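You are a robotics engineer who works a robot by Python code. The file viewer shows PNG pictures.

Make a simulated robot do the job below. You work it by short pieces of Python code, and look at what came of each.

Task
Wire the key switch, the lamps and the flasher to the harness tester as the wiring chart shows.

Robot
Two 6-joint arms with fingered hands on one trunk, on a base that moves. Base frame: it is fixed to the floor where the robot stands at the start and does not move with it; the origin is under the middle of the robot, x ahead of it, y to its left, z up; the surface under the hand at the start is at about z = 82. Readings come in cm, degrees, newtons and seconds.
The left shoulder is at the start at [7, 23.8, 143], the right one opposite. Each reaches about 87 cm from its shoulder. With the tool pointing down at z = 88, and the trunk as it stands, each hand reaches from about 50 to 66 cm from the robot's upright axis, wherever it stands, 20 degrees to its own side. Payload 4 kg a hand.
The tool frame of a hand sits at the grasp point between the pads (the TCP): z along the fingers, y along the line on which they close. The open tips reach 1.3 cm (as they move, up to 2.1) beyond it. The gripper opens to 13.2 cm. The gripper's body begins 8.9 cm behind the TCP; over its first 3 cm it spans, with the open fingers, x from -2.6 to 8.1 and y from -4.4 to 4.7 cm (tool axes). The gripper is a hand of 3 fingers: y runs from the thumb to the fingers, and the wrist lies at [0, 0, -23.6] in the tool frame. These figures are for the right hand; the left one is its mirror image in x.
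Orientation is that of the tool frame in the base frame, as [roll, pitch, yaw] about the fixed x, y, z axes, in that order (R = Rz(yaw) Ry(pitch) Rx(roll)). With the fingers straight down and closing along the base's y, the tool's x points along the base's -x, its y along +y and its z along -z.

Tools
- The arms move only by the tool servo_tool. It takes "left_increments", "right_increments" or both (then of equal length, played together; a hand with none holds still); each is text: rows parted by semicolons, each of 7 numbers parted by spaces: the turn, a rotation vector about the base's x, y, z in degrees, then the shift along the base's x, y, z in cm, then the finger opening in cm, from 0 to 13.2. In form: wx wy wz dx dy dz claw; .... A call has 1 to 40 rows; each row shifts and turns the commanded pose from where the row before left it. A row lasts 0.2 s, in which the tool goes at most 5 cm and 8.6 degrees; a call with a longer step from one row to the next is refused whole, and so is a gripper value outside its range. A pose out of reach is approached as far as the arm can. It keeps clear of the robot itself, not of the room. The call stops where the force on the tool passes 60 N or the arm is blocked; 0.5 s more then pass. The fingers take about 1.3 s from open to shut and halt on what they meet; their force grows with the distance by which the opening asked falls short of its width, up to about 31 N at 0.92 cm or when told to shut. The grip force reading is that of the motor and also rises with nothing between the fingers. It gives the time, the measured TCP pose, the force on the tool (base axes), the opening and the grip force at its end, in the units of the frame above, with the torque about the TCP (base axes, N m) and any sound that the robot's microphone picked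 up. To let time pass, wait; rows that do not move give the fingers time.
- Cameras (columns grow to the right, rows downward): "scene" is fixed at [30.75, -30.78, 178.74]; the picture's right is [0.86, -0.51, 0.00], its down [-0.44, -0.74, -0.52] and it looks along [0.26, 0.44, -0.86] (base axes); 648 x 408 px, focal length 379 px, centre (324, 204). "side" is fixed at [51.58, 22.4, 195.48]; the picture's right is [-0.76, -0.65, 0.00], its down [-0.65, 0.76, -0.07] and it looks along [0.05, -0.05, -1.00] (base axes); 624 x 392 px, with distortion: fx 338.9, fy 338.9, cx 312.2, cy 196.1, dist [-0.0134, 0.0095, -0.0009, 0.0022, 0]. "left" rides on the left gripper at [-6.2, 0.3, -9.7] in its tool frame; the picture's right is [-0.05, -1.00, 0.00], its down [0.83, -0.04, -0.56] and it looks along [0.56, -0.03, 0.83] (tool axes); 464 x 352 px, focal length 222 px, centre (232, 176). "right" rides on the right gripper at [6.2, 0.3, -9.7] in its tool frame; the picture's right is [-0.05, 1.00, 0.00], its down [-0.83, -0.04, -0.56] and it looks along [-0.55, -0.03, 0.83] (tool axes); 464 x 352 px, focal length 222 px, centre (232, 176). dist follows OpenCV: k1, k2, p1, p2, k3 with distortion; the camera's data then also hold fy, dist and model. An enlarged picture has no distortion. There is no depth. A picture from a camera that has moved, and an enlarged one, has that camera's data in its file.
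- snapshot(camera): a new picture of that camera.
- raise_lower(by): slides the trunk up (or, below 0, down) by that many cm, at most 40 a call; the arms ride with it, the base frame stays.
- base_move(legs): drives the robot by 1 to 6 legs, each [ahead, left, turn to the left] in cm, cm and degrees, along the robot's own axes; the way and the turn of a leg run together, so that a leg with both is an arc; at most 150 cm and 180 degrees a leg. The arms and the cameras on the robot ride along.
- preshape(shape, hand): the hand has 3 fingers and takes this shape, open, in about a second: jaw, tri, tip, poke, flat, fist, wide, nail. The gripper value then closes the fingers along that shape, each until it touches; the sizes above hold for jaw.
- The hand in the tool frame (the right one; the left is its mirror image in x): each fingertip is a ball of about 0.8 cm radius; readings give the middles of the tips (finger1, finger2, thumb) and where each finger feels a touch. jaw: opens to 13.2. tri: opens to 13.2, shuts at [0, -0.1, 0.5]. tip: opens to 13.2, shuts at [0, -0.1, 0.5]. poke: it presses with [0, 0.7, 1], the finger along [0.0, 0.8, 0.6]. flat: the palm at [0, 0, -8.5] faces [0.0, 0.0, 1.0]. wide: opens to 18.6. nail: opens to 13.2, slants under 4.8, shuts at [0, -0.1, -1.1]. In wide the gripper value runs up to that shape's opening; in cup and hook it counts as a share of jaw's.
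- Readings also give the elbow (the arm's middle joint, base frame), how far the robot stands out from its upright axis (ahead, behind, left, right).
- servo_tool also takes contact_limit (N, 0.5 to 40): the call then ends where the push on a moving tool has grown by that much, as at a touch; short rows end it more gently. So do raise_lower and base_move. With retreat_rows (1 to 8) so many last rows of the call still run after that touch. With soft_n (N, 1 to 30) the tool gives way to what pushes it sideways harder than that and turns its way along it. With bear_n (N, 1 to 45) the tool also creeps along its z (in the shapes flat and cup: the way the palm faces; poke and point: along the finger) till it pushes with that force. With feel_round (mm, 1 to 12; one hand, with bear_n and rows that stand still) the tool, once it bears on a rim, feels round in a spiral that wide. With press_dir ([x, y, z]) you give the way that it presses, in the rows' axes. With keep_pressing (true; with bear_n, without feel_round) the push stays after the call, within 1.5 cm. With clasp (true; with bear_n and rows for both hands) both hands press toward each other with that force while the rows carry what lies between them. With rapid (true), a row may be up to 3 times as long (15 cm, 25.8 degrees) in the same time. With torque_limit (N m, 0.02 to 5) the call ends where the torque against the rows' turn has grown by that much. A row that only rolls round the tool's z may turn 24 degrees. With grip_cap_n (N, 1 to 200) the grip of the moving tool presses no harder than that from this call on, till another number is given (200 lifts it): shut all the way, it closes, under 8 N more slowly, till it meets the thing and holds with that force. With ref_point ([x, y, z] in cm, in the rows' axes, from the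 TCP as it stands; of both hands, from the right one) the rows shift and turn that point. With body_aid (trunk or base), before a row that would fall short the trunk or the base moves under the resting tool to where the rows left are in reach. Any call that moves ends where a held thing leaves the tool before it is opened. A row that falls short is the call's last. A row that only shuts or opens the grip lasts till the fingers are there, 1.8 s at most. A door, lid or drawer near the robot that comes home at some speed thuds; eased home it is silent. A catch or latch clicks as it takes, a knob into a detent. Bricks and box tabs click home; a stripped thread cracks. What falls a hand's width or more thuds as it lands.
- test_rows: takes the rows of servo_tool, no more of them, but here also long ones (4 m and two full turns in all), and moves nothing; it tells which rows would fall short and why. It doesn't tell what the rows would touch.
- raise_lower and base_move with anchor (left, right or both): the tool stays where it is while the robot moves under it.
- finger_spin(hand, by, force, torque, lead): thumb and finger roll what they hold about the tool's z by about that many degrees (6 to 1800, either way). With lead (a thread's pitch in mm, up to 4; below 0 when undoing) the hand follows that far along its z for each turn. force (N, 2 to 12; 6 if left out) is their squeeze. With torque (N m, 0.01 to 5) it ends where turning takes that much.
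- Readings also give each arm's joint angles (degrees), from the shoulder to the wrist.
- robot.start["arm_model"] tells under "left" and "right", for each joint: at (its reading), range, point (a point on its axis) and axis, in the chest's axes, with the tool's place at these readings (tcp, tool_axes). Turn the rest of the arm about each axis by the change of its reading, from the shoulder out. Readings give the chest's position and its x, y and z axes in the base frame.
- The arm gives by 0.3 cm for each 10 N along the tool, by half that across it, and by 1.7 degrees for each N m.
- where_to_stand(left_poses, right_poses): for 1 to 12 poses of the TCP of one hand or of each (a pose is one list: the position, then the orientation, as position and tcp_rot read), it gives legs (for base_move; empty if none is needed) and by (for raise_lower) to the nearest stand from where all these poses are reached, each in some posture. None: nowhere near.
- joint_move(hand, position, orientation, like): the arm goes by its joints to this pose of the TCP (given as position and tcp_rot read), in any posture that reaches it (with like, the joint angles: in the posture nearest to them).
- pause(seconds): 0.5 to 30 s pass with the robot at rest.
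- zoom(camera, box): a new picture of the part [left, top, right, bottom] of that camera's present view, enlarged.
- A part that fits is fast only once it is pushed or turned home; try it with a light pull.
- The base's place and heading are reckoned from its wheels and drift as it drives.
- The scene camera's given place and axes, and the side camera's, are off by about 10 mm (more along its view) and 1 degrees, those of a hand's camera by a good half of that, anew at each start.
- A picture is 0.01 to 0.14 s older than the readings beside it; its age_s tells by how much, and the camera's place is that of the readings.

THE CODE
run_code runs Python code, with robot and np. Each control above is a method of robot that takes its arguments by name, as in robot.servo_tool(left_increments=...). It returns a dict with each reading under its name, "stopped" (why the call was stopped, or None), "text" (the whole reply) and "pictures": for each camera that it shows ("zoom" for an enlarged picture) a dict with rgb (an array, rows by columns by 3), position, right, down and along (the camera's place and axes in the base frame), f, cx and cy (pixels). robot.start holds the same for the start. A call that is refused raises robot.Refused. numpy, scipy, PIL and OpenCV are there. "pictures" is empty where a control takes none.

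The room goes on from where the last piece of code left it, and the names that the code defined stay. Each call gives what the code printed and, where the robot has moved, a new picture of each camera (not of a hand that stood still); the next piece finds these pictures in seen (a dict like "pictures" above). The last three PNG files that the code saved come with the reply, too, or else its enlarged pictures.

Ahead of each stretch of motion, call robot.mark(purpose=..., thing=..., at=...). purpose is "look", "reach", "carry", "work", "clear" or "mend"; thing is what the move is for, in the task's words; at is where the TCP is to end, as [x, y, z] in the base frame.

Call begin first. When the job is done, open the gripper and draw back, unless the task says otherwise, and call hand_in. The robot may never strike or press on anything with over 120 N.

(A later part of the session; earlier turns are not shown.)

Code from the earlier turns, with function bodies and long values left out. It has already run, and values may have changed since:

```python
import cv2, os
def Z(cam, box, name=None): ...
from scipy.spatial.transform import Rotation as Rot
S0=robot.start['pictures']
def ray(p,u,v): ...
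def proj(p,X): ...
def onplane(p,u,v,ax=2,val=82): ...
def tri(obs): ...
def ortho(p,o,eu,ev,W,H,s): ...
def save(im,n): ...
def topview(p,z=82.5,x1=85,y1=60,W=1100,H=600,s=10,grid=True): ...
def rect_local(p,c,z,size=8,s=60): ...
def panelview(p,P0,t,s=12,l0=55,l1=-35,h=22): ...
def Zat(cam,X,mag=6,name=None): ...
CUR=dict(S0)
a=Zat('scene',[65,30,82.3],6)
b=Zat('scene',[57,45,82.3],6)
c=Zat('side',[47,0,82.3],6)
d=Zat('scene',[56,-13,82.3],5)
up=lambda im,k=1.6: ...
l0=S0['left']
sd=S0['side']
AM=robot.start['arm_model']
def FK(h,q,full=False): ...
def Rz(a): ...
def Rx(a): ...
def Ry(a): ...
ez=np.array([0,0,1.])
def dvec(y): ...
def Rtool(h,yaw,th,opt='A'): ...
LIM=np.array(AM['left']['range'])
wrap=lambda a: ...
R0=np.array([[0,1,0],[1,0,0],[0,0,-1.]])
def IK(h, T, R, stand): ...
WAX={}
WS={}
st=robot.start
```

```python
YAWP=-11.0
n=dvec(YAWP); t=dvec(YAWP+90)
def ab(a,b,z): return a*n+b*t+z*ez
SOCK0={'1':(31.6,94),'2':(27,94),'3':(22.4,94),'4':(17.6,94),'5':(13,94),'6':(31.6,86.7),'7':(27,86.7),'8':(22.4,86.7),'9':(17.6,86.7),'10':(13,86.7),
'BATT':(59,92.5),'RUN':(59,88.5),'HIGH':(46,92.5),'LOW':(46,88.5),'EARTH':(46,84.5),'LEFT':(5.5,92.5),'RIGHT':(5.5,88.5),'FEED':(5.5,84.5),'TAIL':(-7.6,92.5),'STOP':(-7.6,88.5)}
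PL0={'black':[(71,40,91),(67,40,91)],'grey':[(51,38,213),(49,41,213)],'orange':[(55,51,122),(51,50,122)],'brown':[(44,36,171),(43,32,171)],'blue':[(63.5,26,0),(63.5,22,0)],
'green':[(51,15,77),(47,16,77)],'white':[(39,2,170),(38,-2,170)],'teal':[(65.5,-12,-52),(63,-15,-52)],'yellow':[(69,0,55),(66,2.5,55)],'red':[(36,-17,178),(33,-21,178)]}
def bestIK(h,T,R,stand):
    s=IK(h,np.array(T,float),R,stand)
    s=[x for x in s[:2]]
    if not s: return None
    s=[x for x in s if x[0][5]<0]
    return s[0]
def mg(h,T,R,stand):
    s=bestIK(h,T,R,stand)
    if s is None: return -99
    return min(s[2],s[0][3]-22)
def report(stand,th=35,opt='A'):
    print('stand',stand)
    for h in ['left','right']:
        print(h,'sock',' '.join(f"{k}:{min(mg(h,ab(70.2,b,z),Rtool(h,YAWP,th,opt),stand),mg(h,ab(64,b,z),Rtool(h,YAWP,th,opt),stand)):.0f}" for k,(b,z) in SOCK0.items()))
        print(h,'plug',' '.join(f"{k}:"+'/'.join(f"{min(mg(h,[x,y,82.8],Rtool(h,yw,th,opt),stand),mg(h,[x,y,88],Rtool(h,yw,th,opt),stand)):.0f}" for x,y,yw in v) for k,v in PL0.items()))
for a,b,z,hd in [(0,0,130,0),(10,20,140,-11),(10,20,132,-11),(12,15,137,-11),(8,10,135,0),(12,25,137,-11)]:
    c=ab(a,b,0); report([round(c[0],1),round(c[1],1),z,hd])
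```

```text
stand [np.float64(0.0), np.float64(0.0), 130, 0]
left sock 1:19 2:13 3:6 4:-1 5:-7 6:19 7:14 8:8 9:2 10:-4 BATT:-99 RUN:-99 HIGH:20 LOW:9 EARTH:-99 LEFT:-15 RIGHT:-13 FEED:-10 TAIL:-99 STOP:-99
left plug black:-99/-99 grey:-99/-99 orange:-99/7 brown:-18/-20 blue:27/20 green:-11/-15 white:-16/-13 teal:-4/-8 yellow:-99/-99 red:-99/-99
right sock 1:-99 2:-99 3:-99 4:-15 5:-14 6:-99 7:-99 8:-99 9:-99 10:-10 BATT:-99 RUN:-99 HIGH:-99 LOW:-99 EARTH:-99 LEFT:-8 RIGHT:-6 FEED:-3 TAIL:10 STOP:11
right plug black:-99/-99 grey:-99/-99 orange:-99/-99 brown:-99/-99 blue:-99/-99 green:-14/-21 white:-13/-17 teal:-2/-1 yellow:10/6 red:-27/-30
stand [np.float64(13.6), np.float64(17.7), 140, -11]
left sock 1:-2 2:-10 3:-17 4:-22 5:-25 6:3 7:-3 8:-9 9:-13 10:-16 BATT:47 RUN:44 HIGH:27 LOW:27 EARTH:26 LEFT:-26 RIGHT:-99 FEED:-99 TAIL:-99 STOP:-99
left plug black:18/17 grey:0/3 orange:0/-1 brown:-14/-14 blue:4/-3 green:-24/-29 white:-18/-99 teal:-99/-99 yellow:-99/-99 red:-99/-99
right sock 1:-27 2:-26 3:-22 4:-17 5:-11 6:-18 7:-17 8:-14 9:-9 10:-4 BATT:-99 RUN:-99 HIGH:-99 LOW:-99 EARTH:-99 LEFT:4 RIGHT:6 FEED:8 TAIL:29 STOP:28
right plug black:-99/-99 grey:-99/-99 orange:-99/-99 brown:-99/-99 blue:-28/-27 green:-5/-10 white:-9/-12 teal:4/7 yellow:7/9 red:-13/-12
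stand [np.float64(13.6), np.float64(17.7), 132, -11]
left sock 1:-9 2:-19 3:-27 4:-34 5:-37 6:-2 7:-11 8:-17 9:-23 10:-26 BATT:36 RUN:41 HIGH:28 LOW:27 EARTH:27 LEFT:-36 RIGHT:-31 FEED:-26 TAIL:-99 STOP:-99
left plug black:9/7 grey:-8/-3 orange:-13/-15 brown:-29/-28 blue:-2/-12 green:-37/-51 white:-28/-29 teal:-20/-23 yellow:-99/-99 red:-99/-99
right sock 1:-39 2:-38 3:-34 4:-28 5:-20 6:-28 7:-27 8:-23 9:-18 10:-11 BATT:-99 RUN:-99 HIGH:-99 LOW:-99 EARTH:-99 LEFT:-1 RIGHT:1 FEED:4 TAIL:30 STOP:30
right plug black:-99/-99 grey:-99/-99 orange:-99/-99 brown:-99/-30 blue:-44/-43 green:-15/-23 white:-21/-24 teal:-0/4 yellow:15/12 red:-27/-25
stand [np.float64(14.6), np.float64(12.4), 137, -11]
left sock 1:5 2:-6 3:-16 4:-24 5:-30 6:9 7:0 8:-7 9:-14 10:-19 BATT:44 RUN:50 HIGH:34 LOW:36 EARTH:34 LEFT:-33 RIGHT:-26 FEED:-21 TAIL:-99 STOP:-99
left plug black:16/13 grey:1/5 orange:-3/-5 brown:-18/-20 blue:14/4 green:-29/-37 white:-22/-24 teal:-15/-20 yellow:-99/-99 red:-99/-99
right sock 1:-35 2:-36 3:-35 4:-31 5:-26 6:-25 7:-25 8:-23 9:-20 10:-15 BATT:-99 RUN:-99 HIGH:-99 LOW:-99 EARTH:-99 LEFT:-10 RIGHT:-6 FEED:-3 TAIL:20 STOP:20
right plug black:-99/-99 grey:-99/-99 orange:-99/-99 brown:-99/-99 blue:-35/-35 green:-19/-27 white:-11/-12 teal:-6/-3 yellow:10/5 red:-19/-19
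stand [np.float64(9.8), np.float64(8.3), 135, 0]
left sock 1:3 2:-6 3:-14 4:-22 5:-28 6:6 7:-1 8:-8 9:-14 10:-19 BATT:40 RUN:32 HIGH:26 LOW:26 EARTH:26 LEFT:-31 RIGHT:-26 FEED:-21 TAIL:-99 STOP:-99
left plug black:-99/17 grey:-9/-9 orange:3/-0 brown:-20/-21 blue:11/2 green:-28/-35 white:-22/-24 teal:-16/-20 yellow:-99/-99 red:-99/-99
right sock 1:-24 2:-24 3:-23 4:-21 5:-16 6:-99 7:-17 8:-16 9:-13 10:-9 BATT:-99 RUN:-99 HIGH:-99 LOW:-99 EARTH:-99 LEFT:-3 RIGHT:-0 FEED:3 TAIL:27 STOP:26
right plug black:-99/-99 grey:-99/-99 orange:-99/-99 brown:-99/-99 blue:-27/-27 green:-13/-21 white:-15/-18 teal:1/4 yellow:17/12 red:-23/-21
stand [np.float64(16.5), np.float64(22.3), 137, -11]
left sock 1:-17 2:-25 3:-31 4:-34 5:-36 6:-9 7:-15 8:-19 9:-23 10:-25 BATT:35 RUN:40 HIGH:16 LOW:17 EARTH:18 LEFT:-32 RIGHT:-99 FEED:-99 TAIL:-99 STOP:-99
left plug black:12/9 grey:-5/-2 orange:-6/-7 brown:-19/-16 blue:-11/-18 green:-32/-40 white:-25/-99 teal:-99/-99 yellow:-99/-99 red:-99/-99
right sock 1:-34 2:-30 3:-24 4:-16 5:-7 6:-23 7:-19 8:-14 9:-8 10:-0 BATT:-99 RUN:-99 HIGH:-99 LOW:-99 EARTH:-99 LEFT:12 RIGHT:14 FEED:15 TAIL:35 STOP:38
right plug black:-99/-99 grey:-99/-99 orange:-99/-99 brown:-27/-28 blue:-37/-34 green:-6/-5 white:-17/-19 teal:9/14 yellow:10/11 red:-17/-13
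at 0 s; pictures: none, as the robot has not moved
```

```python
CHART={'black':('1','RUN'),'teal':('2','RIGHT'),'blue':('3','HIGH'),'yellow':('4','STOP'),'grey':('5','FEED'),'white':('6','LOW'),'red':('7','BATT'),'brown':('8','TAIL'),'green':('9','EARTH'),'orange':('10','LEFT')}
def IKv(h,T,R,C,hd):
    # vectorised: T (N,3), R (N,3,3) -> margin, q for the elbow-down family, j6<0
    Rc=Rz(hd); sg=1 if h=='left' else -1
    w=(T-23.63*R[:,:,2]-C)@Rc-np.array([6.58,23.6*sg,0]); D=np.linalg.norm(w,axis=1)
    le,lf=32.19,31.69; c=(D*D-le*le-lf*lf)/(2*le*lf); bad=abs(c)>1
    q4=np.arccos(np.clip(c,-1,1))+np.radians(10.74)
    vx=3.09+(-2.89)*np.cos(q4)+31.56*np.sin(q4); vz=-32.04-2.89*np.sin(q4)-31.56*np.cos(q4)
    s2=sg*w[:,1]/(-vz); bad|=abs(s2)>1; q2=np.arcsin(np.clip(s2,-1,1))
    q1=np.arctan2(w[:,0],-w[:,2])-np.arctan2(vx,-vz*np.cos(q2))
    Rf=(Rot.from_euler('YXY',np.stack([-q1,sg*q2,-q4],1))).as_matrix()
    M=np.transpose(Rf,(0,2,1))@Rc.T@R@R0.T
    e=Rot.from_matrix(M).as_euler('ZYZ',degrees=True)
    q=np.stack([np.degrees(q1),np.degrees(q2),0*q1,np.degrees(q4),sg*e[:,0],-e[:,1],sg*e[:,2]],1)
    m=np.minimum(q-LIM[:,0],LIM[:,1]-q); m[:,2]=999; m[:,3]=np.minimum(m[:,3],q[:,3]-24); m[:,1]=np.minimum(m[:,1],75-q[:,1])
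    m=m.min(1); m[bad]=-99
    return m,q
import warnings; warnings.filterwarnings('ignore')
def rollR(R,yaw,r): return Rot.from_rotvec(dvec(yaw)*np.radians(r)).as_matrix()@R
th=33
sk=list(SOCK0); pk=[(k,i) for k in PL0 for i in (0,1)]
ROL=[-25,0,25]
TR={}
for h in ['left','right']:
    T=[ab(68,*SOCK0[k]) for k in sk for r in ROL]+[np.array([*PL0[k][i][:2],85]) for k,i in pk]
    R=[rollR(Rtool(h,YAWP,th),YAWP,r) for k in sk for r in ROL]+[Rtool(h,PL0[k][i][2],th) for k,i in pk]
    TR[h]=(np.array(T),np.array(R))
def evalstand(h,a,b,hd,zs=(128,134,140,146)):
    ms=np.array([IKv(h,*TR[h],ab(a,b,z),hd)[0] for z in zs]).max(0)
    return ms[:60].reshape(20,3).max(1),ms[60:]
res=[]
for a in range(-4,21,4):
  for b in range(-10,36,5):
    for hd in range(-71,50,10):
        E={h:evalstand(h,a,b,hd) for h in ['left','right']}
        ok={h:(E[h][0]>3,E[h][1]>3) for h in E}
        cnt=0
        for j,(k,i) in enumerate(pk):
            cnt+=any(ok[h][1][j] and ok[h][0][sk.index(CHART[k][i])] for h in E)
        res.append((cnt,a,b,hd,[int(ok[h][x].sum()) for h in E for x in (0,1)]))
res.sort(key=lambda r:-r[0])
for r in res[:25]: print(r)
```

```text
(20, -4, -5, -41, [20, 20, 0, 0])
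(20, -4, 0, -51, [20, 20, 0, 0])
(20, -4, 0, -41, [20, 20, 0, 0])
(20, -4, 0, -31, [20, 20, 0, 0])
(20, -4, 5, -51, [20, 20, 0, 0])
(20, -4, 5, -41, [20, 20, 0, 0])
(20, -4, 10, -61, [20, 20, 0, 0])
(20, -4, 10, -51, [20, 20, 0, 0])
(20, -4, 10, -41, [20, 20, 0, 0])
(20, -4, 15, -61, [20, 20, 0, 0])
(20, -4, 15, -51, [20, 20, 0, 0])
(20, -4, 20, -61, [20, 20, 0, 0])
(20, -4, 20, -51, [20, 20, 0, 0])
(20, -4, 25, -61, [20, 20, 0, 0])
(20, -4, 35, 29, [0, 0, 20, 20])
(20, 0, -5, -31, [20, 20, 0, 0])
(20, 0, 0, -41, [20, 20, 0, 0])
(20, 0, 0, -31, [20, 20, 0, 0])
(20, 0, 5, -61, [20, 20, 0, 0])
(20, 0, 5, -51, [20, 20, 0, 0])
(20, 0, 5, -41, [20, 20, 0, 0])
(20, 0, 10, -61, [20, 20, 0, 0])
(20, 0, 10, -51, [20, 20, 0, 0])
(20, 0, 10, -41, [20, 20, 0, 0])
(20, 0, 15, -51, [20, 20, 0, 0])
at 0 s; pictures: none, as the robot has not moved
```

```python
th=35; h='left'
T=[ab(a,*SOCK0[k]) for k in sk for a in (70.2,63)]+[np.array([*PL0[k][i][:2],z]) for k,i in pk for z in (82.3,90)]
R=[Rtool(h,YAWP,th) for k in sk for a in (0,1)]+[Rtool(h,PL0[k][i][2],th) for k,i in pk for z in (0,1)]
T=np.array(T);R=np.array(R)
gT=[];gR=[]
for a in (40,50,60):
    for b in (-5,10,25,40,55):
        for yw in range(-45,226,45):
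            gT.append(ab(a,b,83)); gR.append(Rtool(h,yw,th))
gT=np.array(gT);gR=np.array(gR)
res=[]
for a in range(-8,13,2):
  for b in range(-8,21,3):
    for hd in range(-65,-24,5):
      for z in (128,131,134,137,140,143):
        m,q=IKv(h,T,R,ab(a,b,z),hd)
        if m.min()>-8:
            g,_=IKv(h,gT,gR,ab(a,b,z),hd)
            res.append((round(m.min(),1),a,b,hd,z,round((g>2).mean(),2),round(m[:40].min(),1)))
res.sort(key=lambda r:-r[0])
for r in res[:25]: print([float(x) for x in r])
print()
for r in [r for r in res if abs(r[1])<=2 and abs(r[2])<=2][:8]: print([float(x) for x in r])
```

```text
at 0 s; pictures: none, as the robot has not moved
```

```python
def rep2(a,b,hd,zs=(125,130,135,140,145,149),th=35):
    print('stand',a,b,hd)
    T=np.array([ab(a_,*SOCK0[k]) for k in sk for a_ in (70.2,64)]+[np.array([*PL0[k][i][:2],z]) for k,i in pk for z in (82.3,88)])
    R=np.array([Rtool(h,YAWP,th) for k in sk for a_ in (0,1)]+[Rtool(h,PL0[k][i][2],th) for k,i in pk for z in (0,1)])
    M=np.array([IKv(h,T,R,ab(a,b,z),hd)[0].reshape(-1,2).min(1) for z in zs]).T
    names=sk+[k+str(i) for k,i in pk]
    print('; '.join(f"{nm}:"+','.join(f"{x:.0f}" for x in m) for nm,m in zip(names,M)))
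rep2(0,0,-40); rep2(0,8,-48); rep2(4,4,-40)
```

```text
stand 0 0 -40
1:-99,-99,-99,-10,16,25; 2:-99,-99,-99,10,24,32; 3:-99,-99,8,23,33,39; 4:1,16,27,35,42,47; 5:21,25,31,37,46,44; 6:-99,-99,6,22,31,27; 7:-99,-5,17,29,37,31; 8:-8,16,28,36,43,34; 9:22,31,39,45,46,35; 10:27,34,41,45,42,34; BATT:-99,-99,-99,-9,-99,-99; RUN:-99,-99,-3,-99,-99,-99; HIGH:-99,-99,-99,-99,8,18; LOW:-99,-99,-99,4,18,-6; EARTH:-99,-99,-1,16,-6,-99; LEFT:18,26,35,34,33,32; RIGHT:25,33,35,33,32,31; FEED:32,35,33,32,31,20; TAIL:11,12,13,14,15,16; STOP:11,13,14,15,16,13; black0:6,14,13,-99,-99,-99; black1:-99,4,16,15,-99,-99; grey0:-99,-99,0,-99,-99,-99; grey1:-99,-99,-2,-99,-99,-99; orange0:-99,-99,-6,12,-99,-99; orange1:-99,-99,-99,5,9,-99; brown0:-99,-99,-99,5,19,0; brown1:-99,-99,-99,7,21,17; blue0:-99,-99,-99,3,22,30; blue1:-99,-99,-99,13,27,35; green0:-19,-10,-2,7,15,22; green1:-20,-11,-2,7,15,22; white0:-21,-17,-12,-6,1,8; white1:-28,-22,-15,-7,1,8; teal0:37,44,41,39,32,15; teal1:33,37,35,34,32,19; yellow0:5,12,20,19,-99,-99; yellow1:2,9,16,24,16,-99; red0:-26,-18,-10,-2,8,-99; red1:-24,-16,-8,1,10,-99
stand 0 8 -48
1:-99,-99,-99,-99,13,24; 2:-99,-99,-99,7,24,32; 3:-99,-99,7,23,34,40; 4:3,18,27,34,42,47; 5:18,23,29,36,44,42; 6:-99,-99,-1,20,31,38; 7:-99,-99,16,29,38,41; 8:-99,16,29,38,44,41; 9:23,30,37,46,46,40; 10:25,32,39,43,40,38; BATT:-99,-99,-99,-99,-7,-7; RUN:-99,-99,-99,-0,-7,-99; HIGH:-99,-99,-99,-99,-5,13; LOW:-99,-99,-99,-99,13,23; EARTH:-99,-99,-99,10,23,7; LEFT:15,24,32,32,31,30; RIGHT:22,31,33,31,30,29; FEED:29,33,32,30,29,21; TAIL:12,13,14,15,16,16; STOP:12,13,14,15,16,2; black0:-99,-1,13,17,-99,-99; black1:-99,-99,5,18,14,-99; grey0:-99,-99,-99,2,-99,-99; grey1:-99,-99,-99,1,-99,-99; orange0:-99,-99,-99,-0,16,-99; orange1:-99,-99,-99,-99,13,15; brown0:-99,-99,-99,-99,15,25; brown1:-99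,-99,-99,-3,18,27; blue0:-99,-99,-99,2,23,30; blue1:-99,-99,-99,14,29,35; green0:-24,-15,-6,2,11,18; green1:-26,-16,-7,2,11,17; white0:-19,-15,-9,-3,4,10; white1:-24,-19,-12,-5,3,10; teal0:37,43,41,38,34,18; teal1:33,36,35,33,32,20; yellow0:1,8,16,18,-99,-99; yellow1:-3,4,12,20,15,-99; red0:-20,-13,-5,3,13,-99; red1:-18,-10,-2,6,-0,-99
stand 4 4 -40
1:-99,-99,-99,-7,19,29; 2:-99,-99,-99,16,29,37; 3:-99,-4,19,30,38,45; 4:13,17,23,30,39,44; 5:15,19,25,32,37,35; 6:-99,-99,9,25,35,41; 7:-99,4,23,34,42,44; 8:10,25,33,42,49,45; 9:20,26,34,43,41,39; 10:22,28,35,36,34,33; BATT:-99,-99,-99,-99,5,-3; RUN:-99,-99,-99,-6,-3,-99; HIGH:-99,-99,-99,-99,1,16; LOW:-99,-99,-99,-7,16,25; EARTH:-99,-99,-99,13,25,11; LEFT:16,24,24,23,23,23; RIGHT:24,24,24,23,23,23; FEED:24,24,23,23,23,23; TAIL:-2,0,2,5,7,9; STOP:-0,2,4,7,9,10; black0:-99,8,18,22,-99,-99; black1:-99,-11,12,22,19,-99; grey0:-99,-99,-99,5,-99,-99; grey1:-99,-99,-99,3,-99,-99; orange0:-99,-99,-99,4,18,-99; orange1:-99,-99,-99,-6,16,17; brown0:-99,-99,-99,-2,18,27; brown1:-99,-99,-99,4,21,28; blue0:-99,-99,-99,8,25,32; blue1:-99,-99,-99,19,31,36; green0:-20,-11,-2,6,14,21; green1:-19,-10,-1,7,15,21; white0:-29,-22,-15,-8,0,7; white1:-33,-25,-17,-9,-0,7; teal0:32,35,34,32,31,26; teal1:29,28,28,27,26,26; yellow0:3,9,16,24,4,-99; yellow1:-0,7,14,21,25,2; red0:-25,-17,-9,-0,9,-2; red1:-21,-13,-5,2,5,-99
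at 0 s; pictures: none, as the robot has not moved
```

```python
def IKm(h,T,R,C,hd):
    m,q=IKv(h,T,R,C,hd)
    mm=np.minimum(q-LIM[:,0],LIM[:,1]-q); mm[:,2]=999; mm[:,3]=np.minimum(mm[:,3],q[:,3]-22); mm[:,1]=np.minimum(mm[:,1],(78-q[:,1])*0.6)
    mm=mm.min(1); mm[m<=-99]=-99
    return mm
th=35
def rollset(k):
    if k in('BATT','RUN'): return [0,8,15]
    if k in('HIGH','LEFT','TAIL'): return [-25,-20,-15]
    return [-20,0,20]
# roll>0 about the pin axis leans the hand to the right
T=np.array([ab(a_,*SOCK0[k]) for k in sk for r in rollset(k) for a_ in (70.2,65)]+[np.array([*PL0[k][i][:2],z]) for k,i in pk for z in (82.3,87)])
R=np.array([rollR(Rtool(h,YAWP,th),YAWP,r) for k in sk for r in rollset(k) for a_ in (0,1)]+[Rtool(h,PL0[k][i][2],th) for k,i in pk for z in (0,1)])
print(-rollR(Rtool(h,0,th),0,20)[:,2])
names=sk+[k+str(i) for k,i in pk]
def ev(a,b,hd,zs):
    M=np.array([IKm(h,T,R,ab(a,b,z),hd).reshape(-1,2).min(1) for z in zs]).max(0)
    return np.r_[M[:60].reshape(20,3).max(1),M[60:]]
res=[]
for a in range(-2,19,3):
  for b in range(-4,21,3):
    for hd in range(-65,-24,5):
        m=ev(a,b,hd,(140,143,146,148.5)); o=np.argsort(m)[:5]
        res.append((m[o[0]]+0.3*m[o].mean(),a,b,hd,' '.join(f"{names[i]}:{m[i]:.0f}" for i in o)))
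res.sort(key=lambda r:-r[0])
for r in res[:15]: print(r[1:])
```

```text
[-0.57 -0.28  0.77]
(1, 8, -45, 'red1:9 white0:10 grey1:10 white1:10 grey0:11')
(1, 14, -50, 'red1:9 BATT:9 HIGH:9 red0:10 yellow0:11')
(1, 14, -55, 'HIGH:8 BATT:8 grey0:12 red1:12 grey1:13')
(4, 11, -50, 'HIGH:8 BATT:8 red1:8 white0:11 white1:11')
(4, 8, -50, 'HIGH:8 BATT:8 grey0:9 grey1:9 white1:11')
(1, 17, -55, 'BATT:8 red1:8 HIGH:9 red0:12 white0:13')
(-2, 17, -60, 'HIGH:8 BATT:8 yellow0:9 red1:11 red0:12')
(7, -1, -40, 'grey0:7 grey1:7 white1:8 red1:8 white0:9')
(4, 2, -40, 'grey1:7 red1:7 grey0:7 white1:8 white0:8')
(1, 5, -40, 'red1:7 grey1:8 white0:8 grey0:9 white1:9')
(1, 11, -45, 'red1:6 yellow0:8 red0:9 white0:10 BATT:11')
(1, 5, -45, 'grey1:6 grey0:7 RUN:9 white1:10 white0:10')
(4, 8, -45, 'red1:6 white0:9 BATT:9 HIGH:9 grey1:9')
(-2, 8, -50, 'grey1:6 grey0:7 black0:7 RUN:9 HIGH:10')
(4, 14, -50, 'red1:6 BATT:8 HIGH:9 white0:11 red0:11')
at 0 s; pictures: none, as the robot has not moved
```

```python
from scipy.interpolate import PchipInterpolator
LAST=robot.start; LOG=[]
def pose(h='left',r=None):
    r=r or LAST
    return np.array(r[h+'_position'],float), Rot.from_euler('xyz',r[h+'_tcp_rot'],degrees=True).as_matrix()
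def upd(r):
    global LAST
    if 'left_position' in r: LAST=r
    return r
def brief(r=None,h='left'):
    r=r or LAST
    print('t',r.get('clock'),'stop',r.get('stopped'),'| pos',r[h+'_position'],'rot',r[h+'_tcp_rot'],'F',r[h+'_force'],'gap',r[h+'_finger_gap'],'grip',r[h+'_gripper_force'],'q',r[h+'_joint angles'],'chest',r['chest position'][2])
def fmt(rows): return '; '.join(' '.join(f'{x:.3f}' for x in r) for r in rows)
def mkrows(poses,gaps):
    rows=[]
    for (T0,Ra),(T1,Rb),g in zip(poses[:-1],poses[1:],gaps):
        rows.append([*Rot.from_matrix(Rb@Ra.T).as_rotvec(degrees=True),*(T1-T0),g])
    return rows
def ease(N):
    u=np.linspace(0,1,N+1); k=min(0.3,2.5/N)
    v=np.minimum(1,np.minimum((u[1:]+u[:-1])/2,1-(u[1:]+u[:-1])/2)/k); s=np.r_[0,np.cumsum(v)]
    return s/s[-1]
r=robot.start
print({k:v for k,v in r.items() if 'tips' in k})
robot.mark(purpose='reach',thing='green lead plug',at=[43.1,35.5,120.8])
r=upd(robot.preshape(shape='nail',hand='left')); print(r['text'])
T0,Ra=pose('right'); T1=np.array([44,-27,104.]); N=10
rr=mkrows([(T0+(T1-T0)*s,Ra) for s in ease(N)],[13.2]*N)
ll=[[0,0,0,0,0,0,2.6]]*N
print(robot.test_rows(right_increments=fmt(rr))['text'])
robot.mark(purpose='clear',thing='idle right hand, away from the tester panel',at=T1.tolist())
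r=upd(robot.servo_tool(left_increments=fmt(ll),right_increments=fmt(rr))); print(r['text'])
```

```text
{'left_fingertips': [[-1.21, 7.42, 0.51], [1.17, 7.38, 0.48], [0.07, -7.5, 0.45]], 'right_fingertips': [[1.2, 7.41, 0.48], [-1.26, 7.44, 0.54], [-0.03, -7.49, 0.36]]}
clock: 0.9
left_position: [43.04, 35.46, 120.8]
left_tcp_rot: [-179.9, -0.1, 180.0]
left_force: [0.2, 0.1, 0.7]
left_torque: [-0.03, 0.02, 0.0]
left_finger_gap: 13.2
left_gripper_force: 0.1
left_shape: nail
left_fingertips: [[-1.21, 7.42, 0.51], [1.17, 7.38, 0.48], [0.07, -7.5, 0.45]]
left_joint angles: [-23.4, 143.5, 0.0, 118.8, 129.8, -45.2, 113.8]
left_elbow: [19.76, 42.82, 165.51]
right_position: [62.09, -5.13, 98.58]
right_tcp_rot: [-179.8, -0.1, 180.0]
right_force: [-0.1, 0.1, -0.3]
right_torque: [0.03, -0.01, 0.01]
right_finger_gap: 13.2
right_gripper_force: 0.1
right_shape: jaw
right_fingertips: [[1.2, 7.41, 0.48], [-1.26, 7.44, 0.54], [-0.03, -7.49, 0.36]]
right_joint angles: [47.0, -18.9, 0.0, 43.2, -12.8, -91.6, -76.3]
right_elbow: [31.34, -13.37, 124.4]
trunk travel left (down, up): [-87.5, 6.5]
robot x, y, heading: [0.14, 0.11, -0.0]
stands out: [66.6, 23.5, 50.5, 30.6]
chest position: [0.39, 0.11, 142.9]
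chest axes: [[1.0, 0.0, -0.0029], [0.0, 1.0, -0.0012], [0.0029, 0.0012, 1.0]]
right hand would fall short: row 2, 3, 4, 5, 6, 7, 8, 9, 10 (row 2: the arm would meet the robot's body; short by 2.3 cm and 0.0 degrees; the last pose is in reach with the trunk moved by 5.0 cm; with body_aid the robot looks for a place from which the rows are in reach)
right fingertips at the last pose, as now bent (base frame): [[42.6, -19.8, 103.6], [45.0, -19.8, 103.6], [43.8, -34.7, 103.7]]
clock: 2.3
left_position: [42.85, 35.35, 120.97]
left_tcp_rot: [-179.9, 0.0, 180.0]
left_force: [0.4, -0.1, 0.4]
left_torque: [-0.02, -0.02, 0.0]
left_finger_gap: 5.38
left_gripper_force: 0.0
left_shape: nail
left_fingertips: [[-1.19, 2.94, -1.03], [1.17, 2.91, -1.03], [0.03, -4.24, 0.03]]
left_joint angles: [-22.8, 143.3, 0.0, 119.2, 129.6, -45.6, 114.1]
left_elbow: [19.86, 42.88, 165.46]
right_position: [61.8, -5.44, 98.92]
right_tcp_rot: [-179.8, -0.1, 180.0]
right_force: [-0.3, -0.8, 0.2]
right_torque: [-0.02, 0.01, 0.02]
right_finger_gap: 13.2
right_gripper_force: 0.0
right_shape: jaw
right_fingertips: [[1.2, 7.41, 0.48], [-1.26, 7.44, 0.54], [-0.03, -7.49, 0.36]]
right_joint angles: [45.4, -19.0, 0.0, 46.5, -13.3, -93.3, -77.0]
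right_elbow: [30.4, -13.08, 123.96]
right hand out of reach, approached as far as the arm can: row 1 (row 1: the arm would meet the robot's body; short by 0.3 cm and 0.0 degrees)
left joints allow a turn about the tool's z of: [280.0, -60.0]
right joints allow a turn about the tool's z of: [250.0, -90.0]
trunk travel left (down, up): [-87.5, 6.5]
robot x, y, heading: [0.14, 0.11, -0.0]
stands out: [66.1, 23.5, 50.6, 30.6]
chest position: [0.34, 0.11, 142.9]
chest axes: [[1.0, 0.0, -0.0026], [0.0, 1.0, -0.0011], [0.0026, 0.0011, 1.0]]
at 3 s; pictures: scene, right, left, side
```

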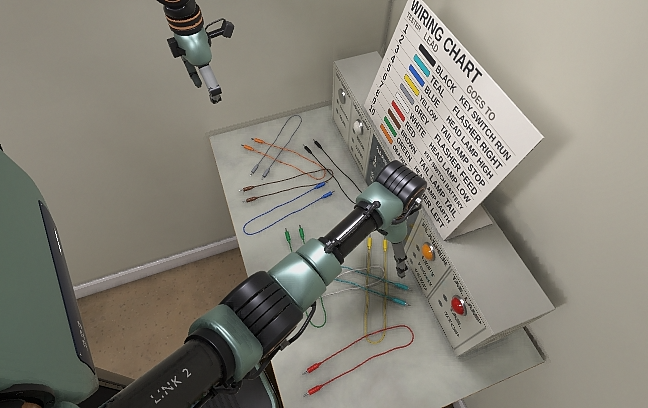

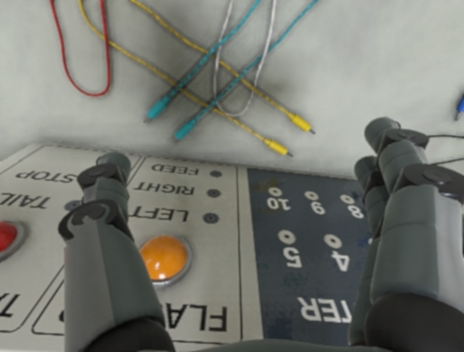

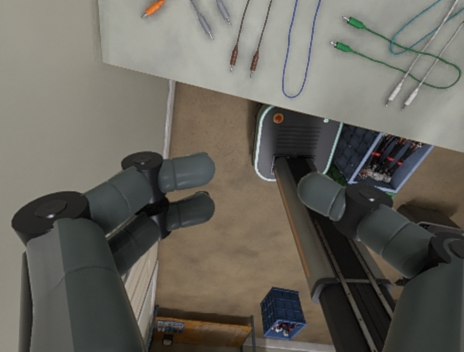

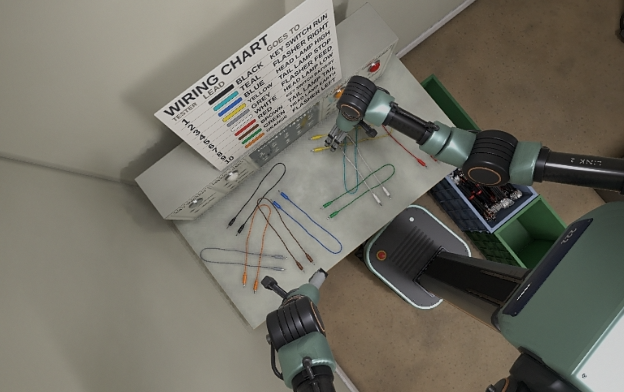

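```python
T0,Ra=pose('right')
for mid,T1 in [([62,-18,100],[48,-30,104]),([61,-15,101],[50,-30,104])]:
    N=11; f=PchipInterpolator([0,0.42,1],np.array([T0,mid,T1],float))
    rr=mkrows([(f(s),Ra) for s in ease(N)],[13.2]*N)
    x=robot.test_rows(right_increments=fmt(rr)); print(x['text']); print({k:v for k,v in x.items() if k!='text'})
```

```text
right hand would fall short: row 9, 10, 11 (row 9: joint 5 at its end (1 is at the shoulder); short by 2.3 cm and 0.0 degrees; the last pose is in reach with the trunk moved by 5.0 cm; with body_aid the robot looks for a place from which the rows are in reach)
right fingertips at the last pose, as now bent (base frame): [[46.7, -22.8, 103.4], [49.1, -22.8, 103.4], [47.9, -37.7, 103.5]]
{'stopped': None, 'right hand would fall short': 'row 9, 10, 11 (row 9: joint 5 at its end (1 is at the shoulder); short by 2.3 cm and 0.0 degrees; the last pose is in reach with the trunk moved by 5.0 cm; with body_aid the robot looks for a place from which the rows are in reach)', 'right fingertips at the last pose, as now bent (base frame)': [[46.7, -22.8, 103.4], [49.1, -22.8, 103.4], [47.9, -37.7, 103.5]], 'pictures': {}}
right hand would fall short: row 9, 10 (row 9: joint 5 at its end (1 is at the shoulder); short by 2.3 cm and 0.0 degrees; the last pose is in reach with the trunk moved by 5.0 cm; with body_aid the robot looks for a place from which the rows are in reach)
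right fingertips at the last pose, as now bent (base frame): [[48.7, -22.8, 103.3], [51.1, -22.8, 103.3], [49.9, -37.7, 103.4]]
{'stopped': None, 'right hand would fall short': 'row 9, 10 (row 9: joint 5 at its end (1 is at the shoulder); short by 2.3 cm and 0.0 degrees; the last pose is in reach with the trunk moved by 5.0 cm; with body_aid the robot looks for a place from which the rows are in reach)', 'right fingertips at the last pose, as now bent (base frame)': [[48.7, -22.8, 103.3], [51.1, -22.8, 103.3], [49.9, -37.7, 103.4]], 'pictures': {}}
at 3 s; pictures: scene, left, side
```

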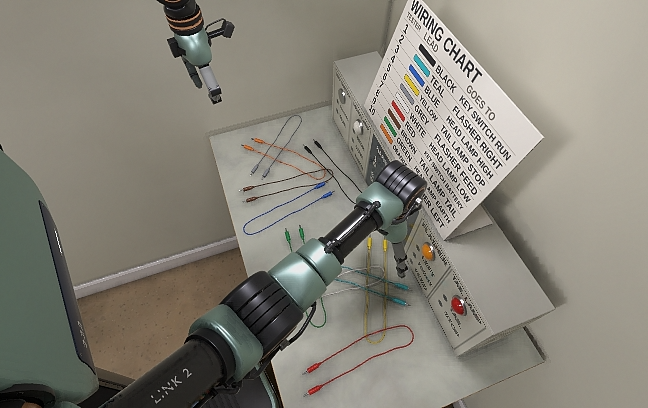

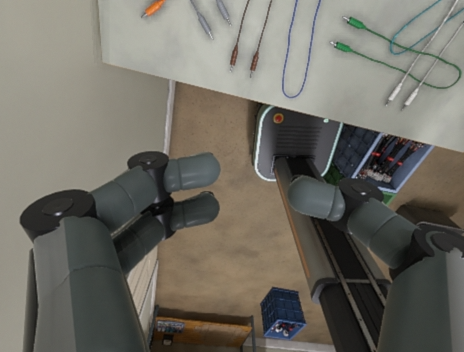

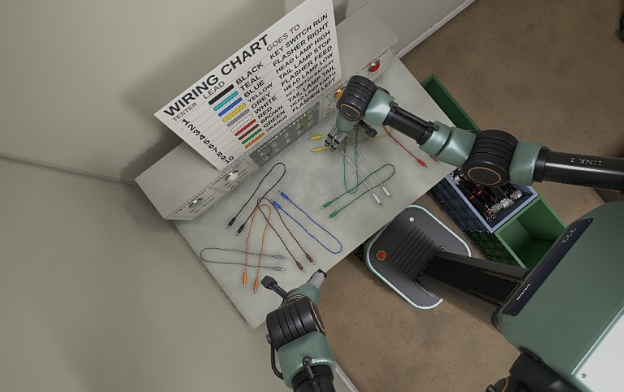

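```python
def feasible(**kw):
    x=robot.test_rows(**kw); bad=[f'{k}: {v}' for k,v in x.items() if 'fall short' in k and 'no' != str(v)[:2]]
    return (not bad), x['text']
T0,Ra=pose('right')
mid,T1=[61,-16,99],[49,-31,99]
N=11; f=PchipInterpolator([0,0.42,1],np.array([T0,mid,T1],float))
rr=mkrows([(f(s),Ra) for s in ease(N)],[13.2]*N)
ok,tx=feasible(right_increments=fmt(rr)); print(ok,tx)
if ok:
    robot.mark(purpose='clear',thing='idle right hand, away from the tester panel',at=T1)
    r=upd(robot.servo_tool(left_increments=fmt([[0,0,0,0,0,0,2.6]]*N),right_increments=fmt(rr))); print(r['text'])
    CUR.update(r['pictures'])
    Z('left',[130,110,330,262],'a.png'); Zat('scene',pose()[0]+[0,0,4],6,'b.png')
```

```text
True every row is in reach
right fingertips at the last pose, as now bent (base frame): [[47.7, -23.8, 98.4], [50.1, -23.8, 98.4], [48.9, -38.7, 98.5]]
clock: 6.1
left_position: [42.84, 35.24, 120.93]
left_tcp_rot: [-179.9, -0.1, 180.0]
left_force: [0.2, 0.3, 0.0]
left_torque: [0.01, 0.01, 0.0]
left_finger_gap: 2.48
left_gripper_force: 0.0
left_shape: nail
left_fingertips: [[-1.21, 2.22, -1.13], [1.23, 2.05, -1.11], [0.07, -2.23, -1.22]]
left_joint angles: [-23.0, 143.4, 0.0, 119.0, 129.8, -45.5, 113.9]
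left_elbow: [19.46, 42.96, 165.48]
right_position: [49.01, -31.38, 99.02]
right_tcp_rot: [-179.8, -0.2, 180.0]
right_force: [-0.2, -0.3, -0.5]
right_torque: [0.01, -0.02, -0.04]
right_finger_gap: 13.2
right_gripper_force: 0.1
right_shape: jaw
right_fingertips: [[1.2, 7.41, 0.48], [-1.26, 7.44, 0.54], [-0.03, -7.49, 0.36]]
right_joint angles: [15.8, 13.9, 0.0, 96.3, 14.4, -111.9, -88.4]
right_elbow: [18.46, -31.58, 113.7]
left joints allow a turn about the tool's z of: [280.0, -60.0]
right joints allow a turn about the tool's z of: [260.0, -80.0]
trunk travel left (down, up): [-87.5, 6.5]
robot x, y, heading: [0.14, 0.11, -0.0]
stands out: [52.8, 23.5, 50.4, 39.9]
chest position: [0.33, -0.01, 142.82]
chest axes: [[1.0, -0.0001, -0.0023], [0.0001, 1.0, -0.0003], [0.0023, 0.0003, 1.0]]
at 6 s; pictures: scene, right, left, side, a.png, b.png
```

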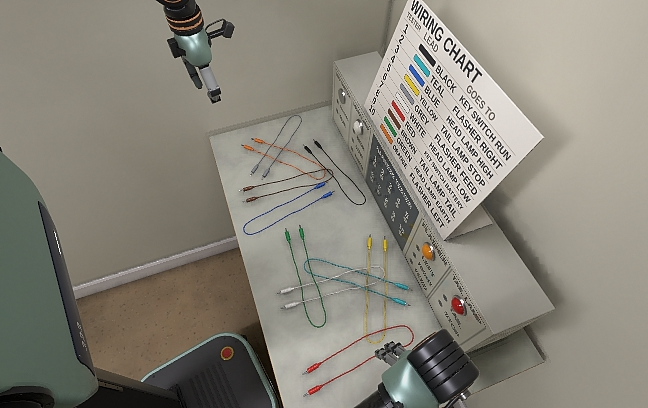

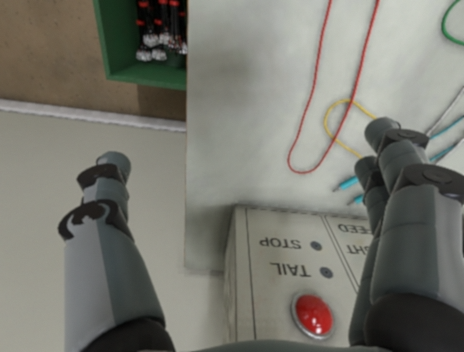

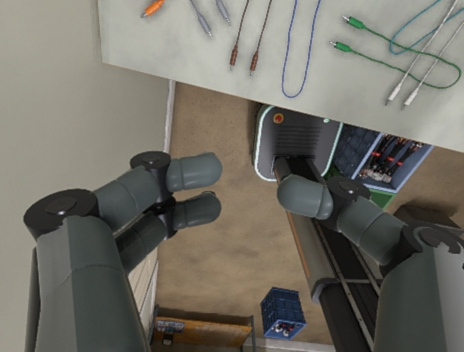

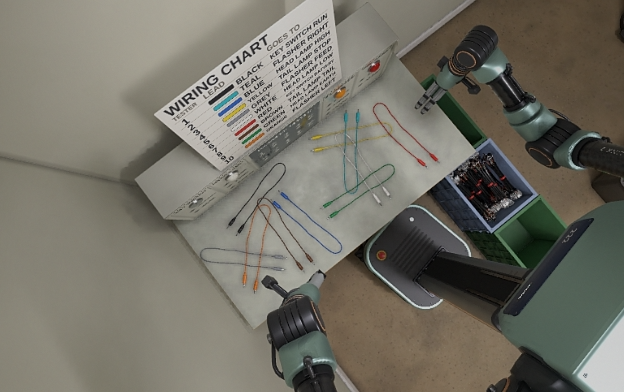

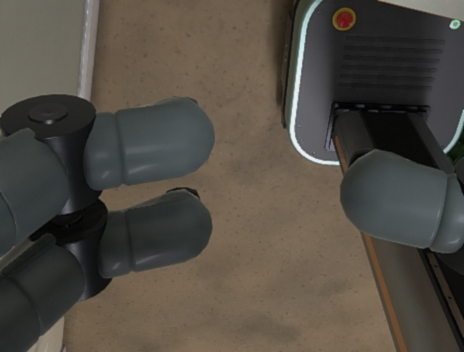

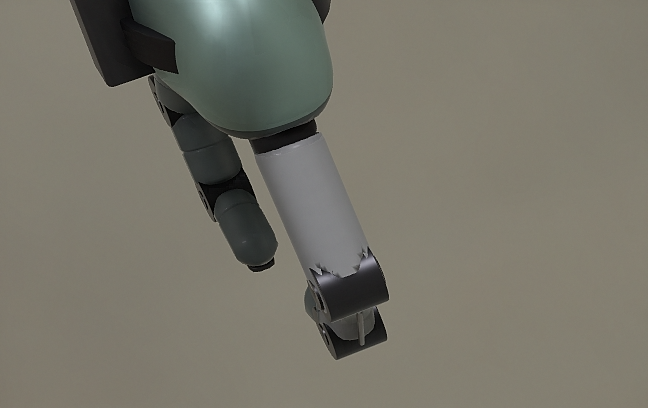

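```python
TH=18; RHO=9
def Rg(yaw,th=TH,rho=RHO): return rollR(Rtool('left',yaw,th),yaw,-rho)
def rollset(k):
    if k in('BATT','RUN'): return [0,-8,-15]
    if k in('HIGH','LEFT','TAIL','LOW','RIGHT','STOP'): return [35,30,25]
    return [10,0,-10]
T=np.array([ab(a_,*SOCK0[k]) for k in sk for r in rollset(k) for a_ in (69.3,64)]+[np.array([*PL0[k][i][:2],z]) for k,i in pk for z in (83.3,88)])
R=np.array([Rg(YAWP,TH,r) for k in sk for r in rollset(k) for a_ in (0,1)]+[Rg(PL0[k][i][2]) for k,i in pk for z in (0,1)])
res=[]
for a in range(1,23,3):
  for b in range(-4,24,3):
    for hd in range(-65,-19,5):
        m=ev(a,b,hd,(143,146,148.5)); o=np.argsort(m)[:6]
        res.append((m[o[0]]+0.3*m[o].mean(),a,b,hd,' '.join(f"{names[i]}:{m[i]:.0f}" for i in o)))
res.sort(key=lambda r:-r[0])
for r in res[:12]: print(r[1:])
Zat('side',pose('right')[0]+[0,0,14],4.5,'a.png'); Zat('scene',pose('left')[0]+[0,0,10],3.2,'b.png')
```

```text
(1, 11, -50, 'red1:4 orange1:4 BATT:7 red0:9 LOW:9 HIGH:9')
(1, 8, -50, 'orange1:3 red1:6 HIGH:6 BATT:7 LOW:8 orange0:10')
(1, 14, -50, 'red1:1 orange1:6 red0:6 BATT:6 orange0:9 grey1:10')
(1, 8, -45, 'red1:1 red0:6 HIGH:8 LOW:9 orange1:9 BATT:10')
(1, 17, -55, 'orange1:1 BATT:3 red1:4 orange0:5 grey1:8 HIGH:9')
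(4, 5, -45, 'red1:0 orange1:5 red0:5 HIGH:6 BATT:8 LOW:8')
(4, 8, -45, 'red1:-1 red0:3 orange1:5 BATT:7 orange0:9 HIGH:10')
(4, 11, -50, 'orange1:-1 red1:2 BATT:5 orange0:5 red0:6 grey1:7')
(1, 11, -45, 'red1:-2 red0:4 BATT:10 orange1:10 LOW:10 orange0:11')
(1, 14, -55, 'orange1:-1 orange0:4 BATT:5 grey1:6 red1:6 HIGH:9')
(4, 8, -50, 'orange1:-1 red1:3 orange0:5 BATT:6 grey1:7 brown0:7')
(4, 5, -50, 'orange1:-1 HIGH:1 brown0:4 red1:4 orange0:6 BATT:7')
at 6 s; pictures: a.png, b.png
```

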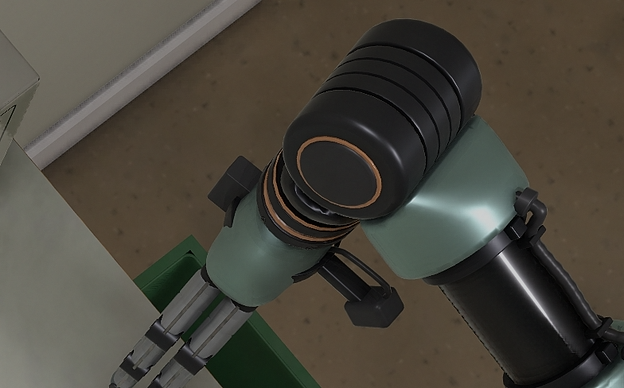

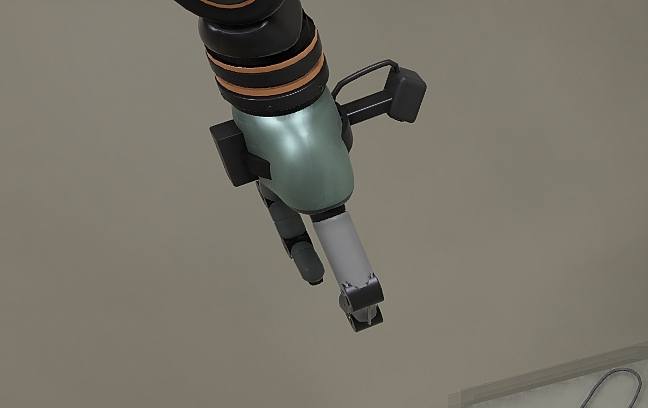

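```python
W0={'scene':[],'side':[]}
for cam in W0:
    for b in (-7,5.5,17,28,46,59): W0[cam].append(Zat(cam,ab(71.5,b,89.5),6))
PW0={cam:{k:Zat(cam,[np.mean([p[0] for p in v]),np.mean([p[1] for p in v]),82.6],6) for k,v in PL0.items()} for cam in W0}
def panelrect(p,b0,b1,z0=82,z1=101,s=30,a=71.5): return ortho(p,ab(a,b1,z1),-t,[0,0,-1],int((b1-b0)*s),int((z1-z0)*s),s)
for cam,nm in (('scene','a.png'),('side','b.png')):
    save(np.hstack([panelrect(p,b-7,b+5,s=18) for p,b in list(zip(W0[cam],(-7,5.5,17,28,46,59)))[::-1]]),nm)
save(W0['scene'][3]['rgb'],'c.png')
```

```text
at 6 s; pictures: a.png, b.png, c.png
```

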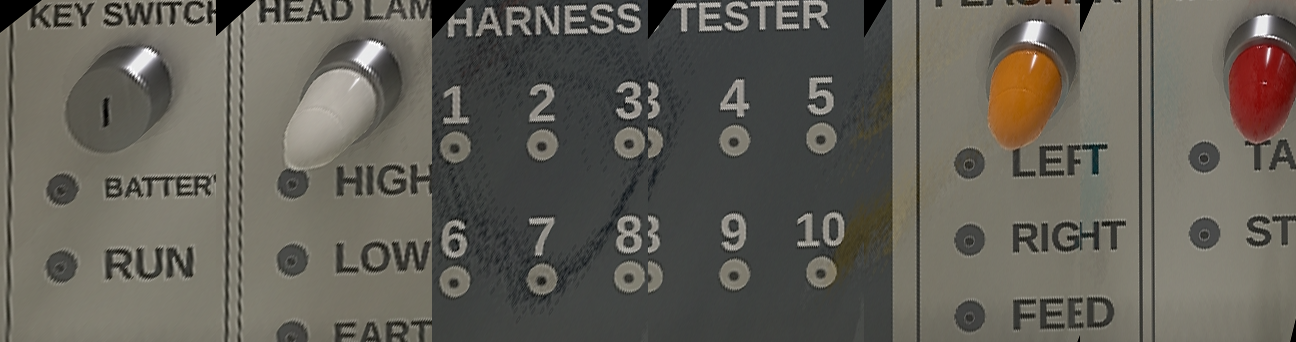

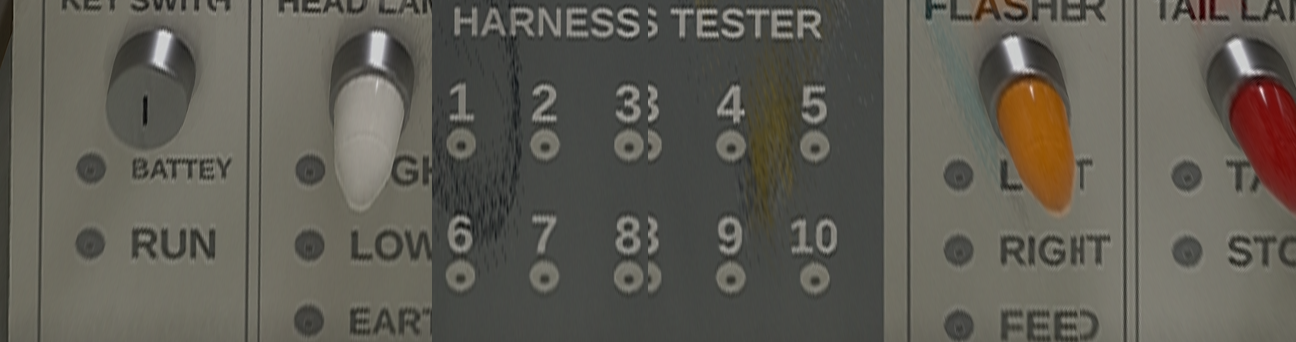

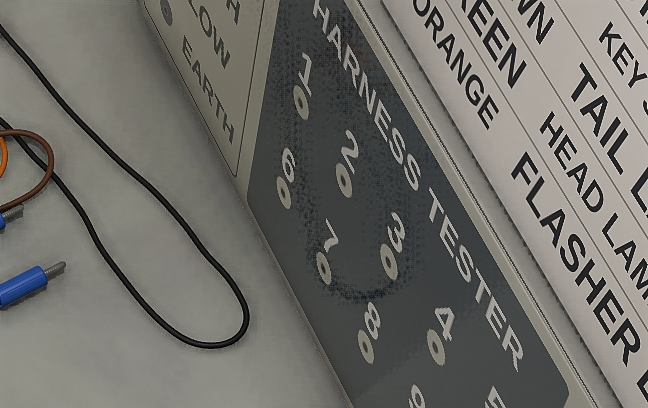

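```python
robot.mark(purpose='reach',thing='green lead plug',at=[58.5,1.0,120.9])
r=upd(robot.base_move(legs=[[-0.7,11.3,-49]])); print(r['text'])
```

```text
clock: 8.8
left_position: [58.51, 1.77, 120.96]
left_tcp_rot: [-180.0, -0.2, 131.9]
left_force: [-0.4, 0.1, 0.3]
left_torque: [0.02, -0.03, -0.02]
left_finger_gap: 2.48
left_gripper_force: 0.1
left_shape: nail
left_fingertips: [[-1.21, 2.22, -1.13], [1.23, 2.05, -1.11], [0.07, -2.23, -1.22]]
left_joint angles: [-23.0, 143.4, 0.0, 119.0, 129.8, -45.5, 113.9]
left_elbow: [48.54, 23.84, 165.72]
right_position: [13.1, -47.29, 99.15]
right_tcp_rot: [-180.0, -0.2, 131.9]
right_force: [0.0, 0.5, 0.6]
right_torque: [0.0, -0.01, -0.02]
right_finger_gap: 13.2
right_gripper_force: 0.1
right_shape: jaw
right_fingertips: [[1.2, 7.41, 0.48], [-1.26, 7.44, 0.54], [-0.03, -7.49, 0.36]]
right_joint angles: [15.7, 13.9, 0.0, 96.4, 14.4, -111.9, -88.3]
right_elbow: [-7.4, -24.53, 114.01]
trunk travel left (down, up): [-87.5, 6.5]
robot x, y, heading: [3.87, 9.75, -47.9]
stands out: [52.8, 26.7, 50.3, 39.9]
chest position: [4.08, 9.66, 142.91]
chest axes: [[0.6685, -0.7437, -0.0023], [0.7437, 0.6685, 0.0002], [0.0014, -0.0018, 1.0]]
at 9 s; pictures: scene, right, left, side
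```

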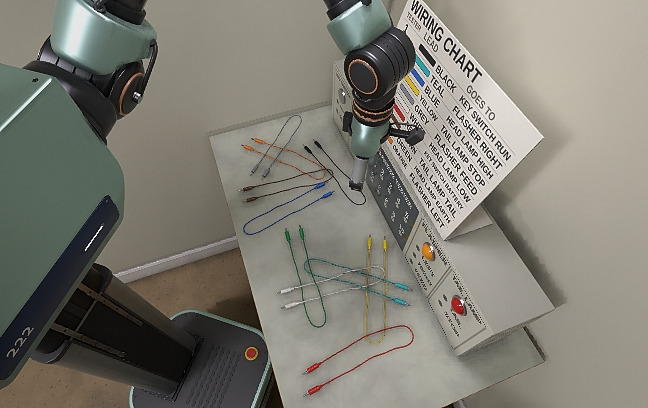

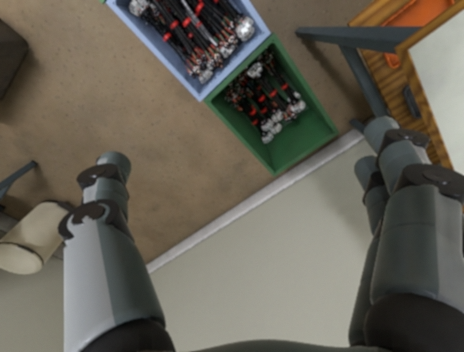

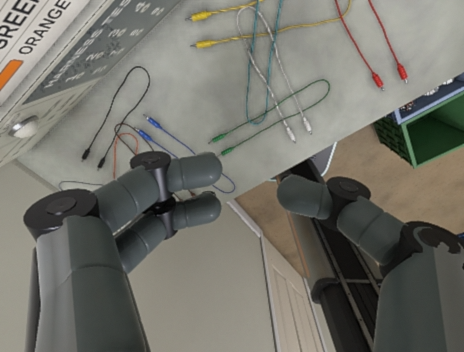

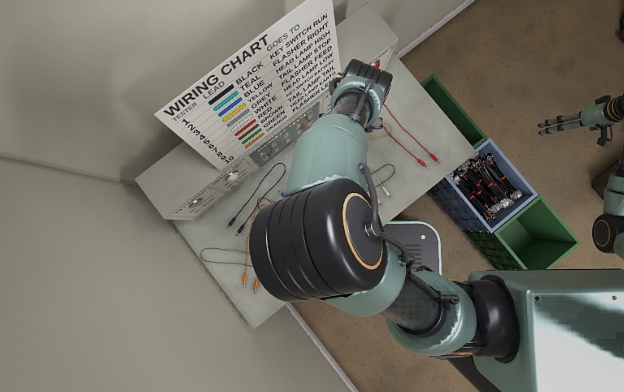

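```python
import pickle
CUR.update(seen)
def Zat(cam,X,mag=6,name=None):
    p=CUR[cam]; u,v=proj(p,X); H,W=p['rgb'].shape[:2]; w=W/mag/2; h=H/mag/2
    u=min(max(u,w),W-w); v=min(max(v,h),H-h)
    r=robot.zoom(camera=cam,box=[float(u-w),float(v-h),float(u+w),float(v+h)]); q=r['pictures']['zoom']
    q['cam']=cam; q['pose']=pose('left'); 
    if name: save(q['rgb'],name)
    return q
r=robot.snapshot(camera='left'); print(r.keys()); print(r['text'])
p=r['pictures']['left']; T,R=pose(); print(R.T@(p['position']-T), [R.T@p[k] for k in('right','down','along')]); print(repr(p['position'].tolist()),p['right'].tolist())
V1={}
V1['t1']=Zat('left',ab(71.5,18,90),4); V1['t2']=Zat('left',ab(71.5,28,90),4); V1['h']=Zat('left',ab(71.5,48,88),4)
for k in ('yellow','red','green','white','blue','black'):
    v=PL0[k]; V1[k]=Zat('left',[np.mean([p[0] for p in v]),np.mean([p[1] for p in v]),82.6],6)
V1['tips']=Zat('left',T+R@np.array([0,0,-1.1]),2.6)
ims=[V1[k]['rgb'] for k in V1]
save(np.vstack([np.hstack(ims[i:i+3]) for i in (0,3,6)]),'a.png')
def stand(): 
    return [*LAST['chest position'],LAST['robot x, y, heading'][2]]
Tg=np.array([51,15,83.3]); Th=Tg+np.array([-0.5,-2.5,11]); Rh=Rg(77)
sol=bestIK('left',Th,Rh,stand()); print(sol)
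q0=np.array(LAST['left_joint angles'])
for s in np.linspace(0,1,9):
    Tt,Rt,pts=FK('left',q0+(sol[0]-q0)*s,True); C=np.array(stand()[:3]); Rc=Rz(stand()[3])
    X=C+Rc@Tt; print(s,X,'a',X@n,'wrist',C+Rc@pts[5],'elbow',C+Rc@pts[3])
```

```text
dict_keys(['stopped', 'text', 'taken', 'pictures'])
taken
[-6.37  0.4  -9.79] [array([-0.05, -1.  ,  0.  ]), array([ 0.83, -0.04, -0.55]), array([ 0.55, -0.03,  0.83])]
[63.08, -2.73, 130.73] [-0.7075, -0.7067, -0.0006]
(array([ -19.75,   15.69,    0.  ,  122.43,   -4.91, -106.91,   39.88]), array([ 27.39,  31.98, 112.89]), np.float64(8.094419176584779))
0.0 [ 58.49   1.89 121.29] a 57.051368372548154 wrist [ 58.42   1.96 144.92] elbow [ 48.71  23.94 165.58]
0.125 [ 59.83   5.83 117.97] a 57.6226277425083 wrist [ 60.06   5.6  141.6 ] elbow [ 51.72  30.08 159.9 ]
0.25 [ 60.96   8.86 113.89] a 58.14966898494987 wrist [ 60.62   8.59 137.51] elbow [ 52.94  35.27 152.79]
0.375 [ 61.62  10.9  109.42] a 58.41376254568292 wrist [ 60.07  10.72 133.  ] elbow [ 52.31  39.08 144.79]
0.5 [ 61.61  12.07 105.02] a 58.17831109123763 wrist [ 58.48  11.83 128.44] elbow [ 49.86  41.23 136.53]
0.625 [ 60.71  12.61 101.06] a 57.188265783886365 wrist [ 56.    11.87 124.21] elbow [ 45.8   41.54 128.63]
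0.75 [58.7  12.79 97.83] a 55.179137739666494 wrist [ 52.83  10.86 120.63] elbow [ 40.42  39.99 121.73]
0.875 [55.37 12.76 95.51] a 51.91716417909591 wrist [ 49.23   8.92 118.01] elbow [ 34.14  36.73 116.35]
1.0 [50.59 12.52 94.33] a 47.27643631195692 wrist [ 45.46   6.22 116.52] elbow [ 27.42  32.01 112.93]
at 9 s; pictures: a.png
```

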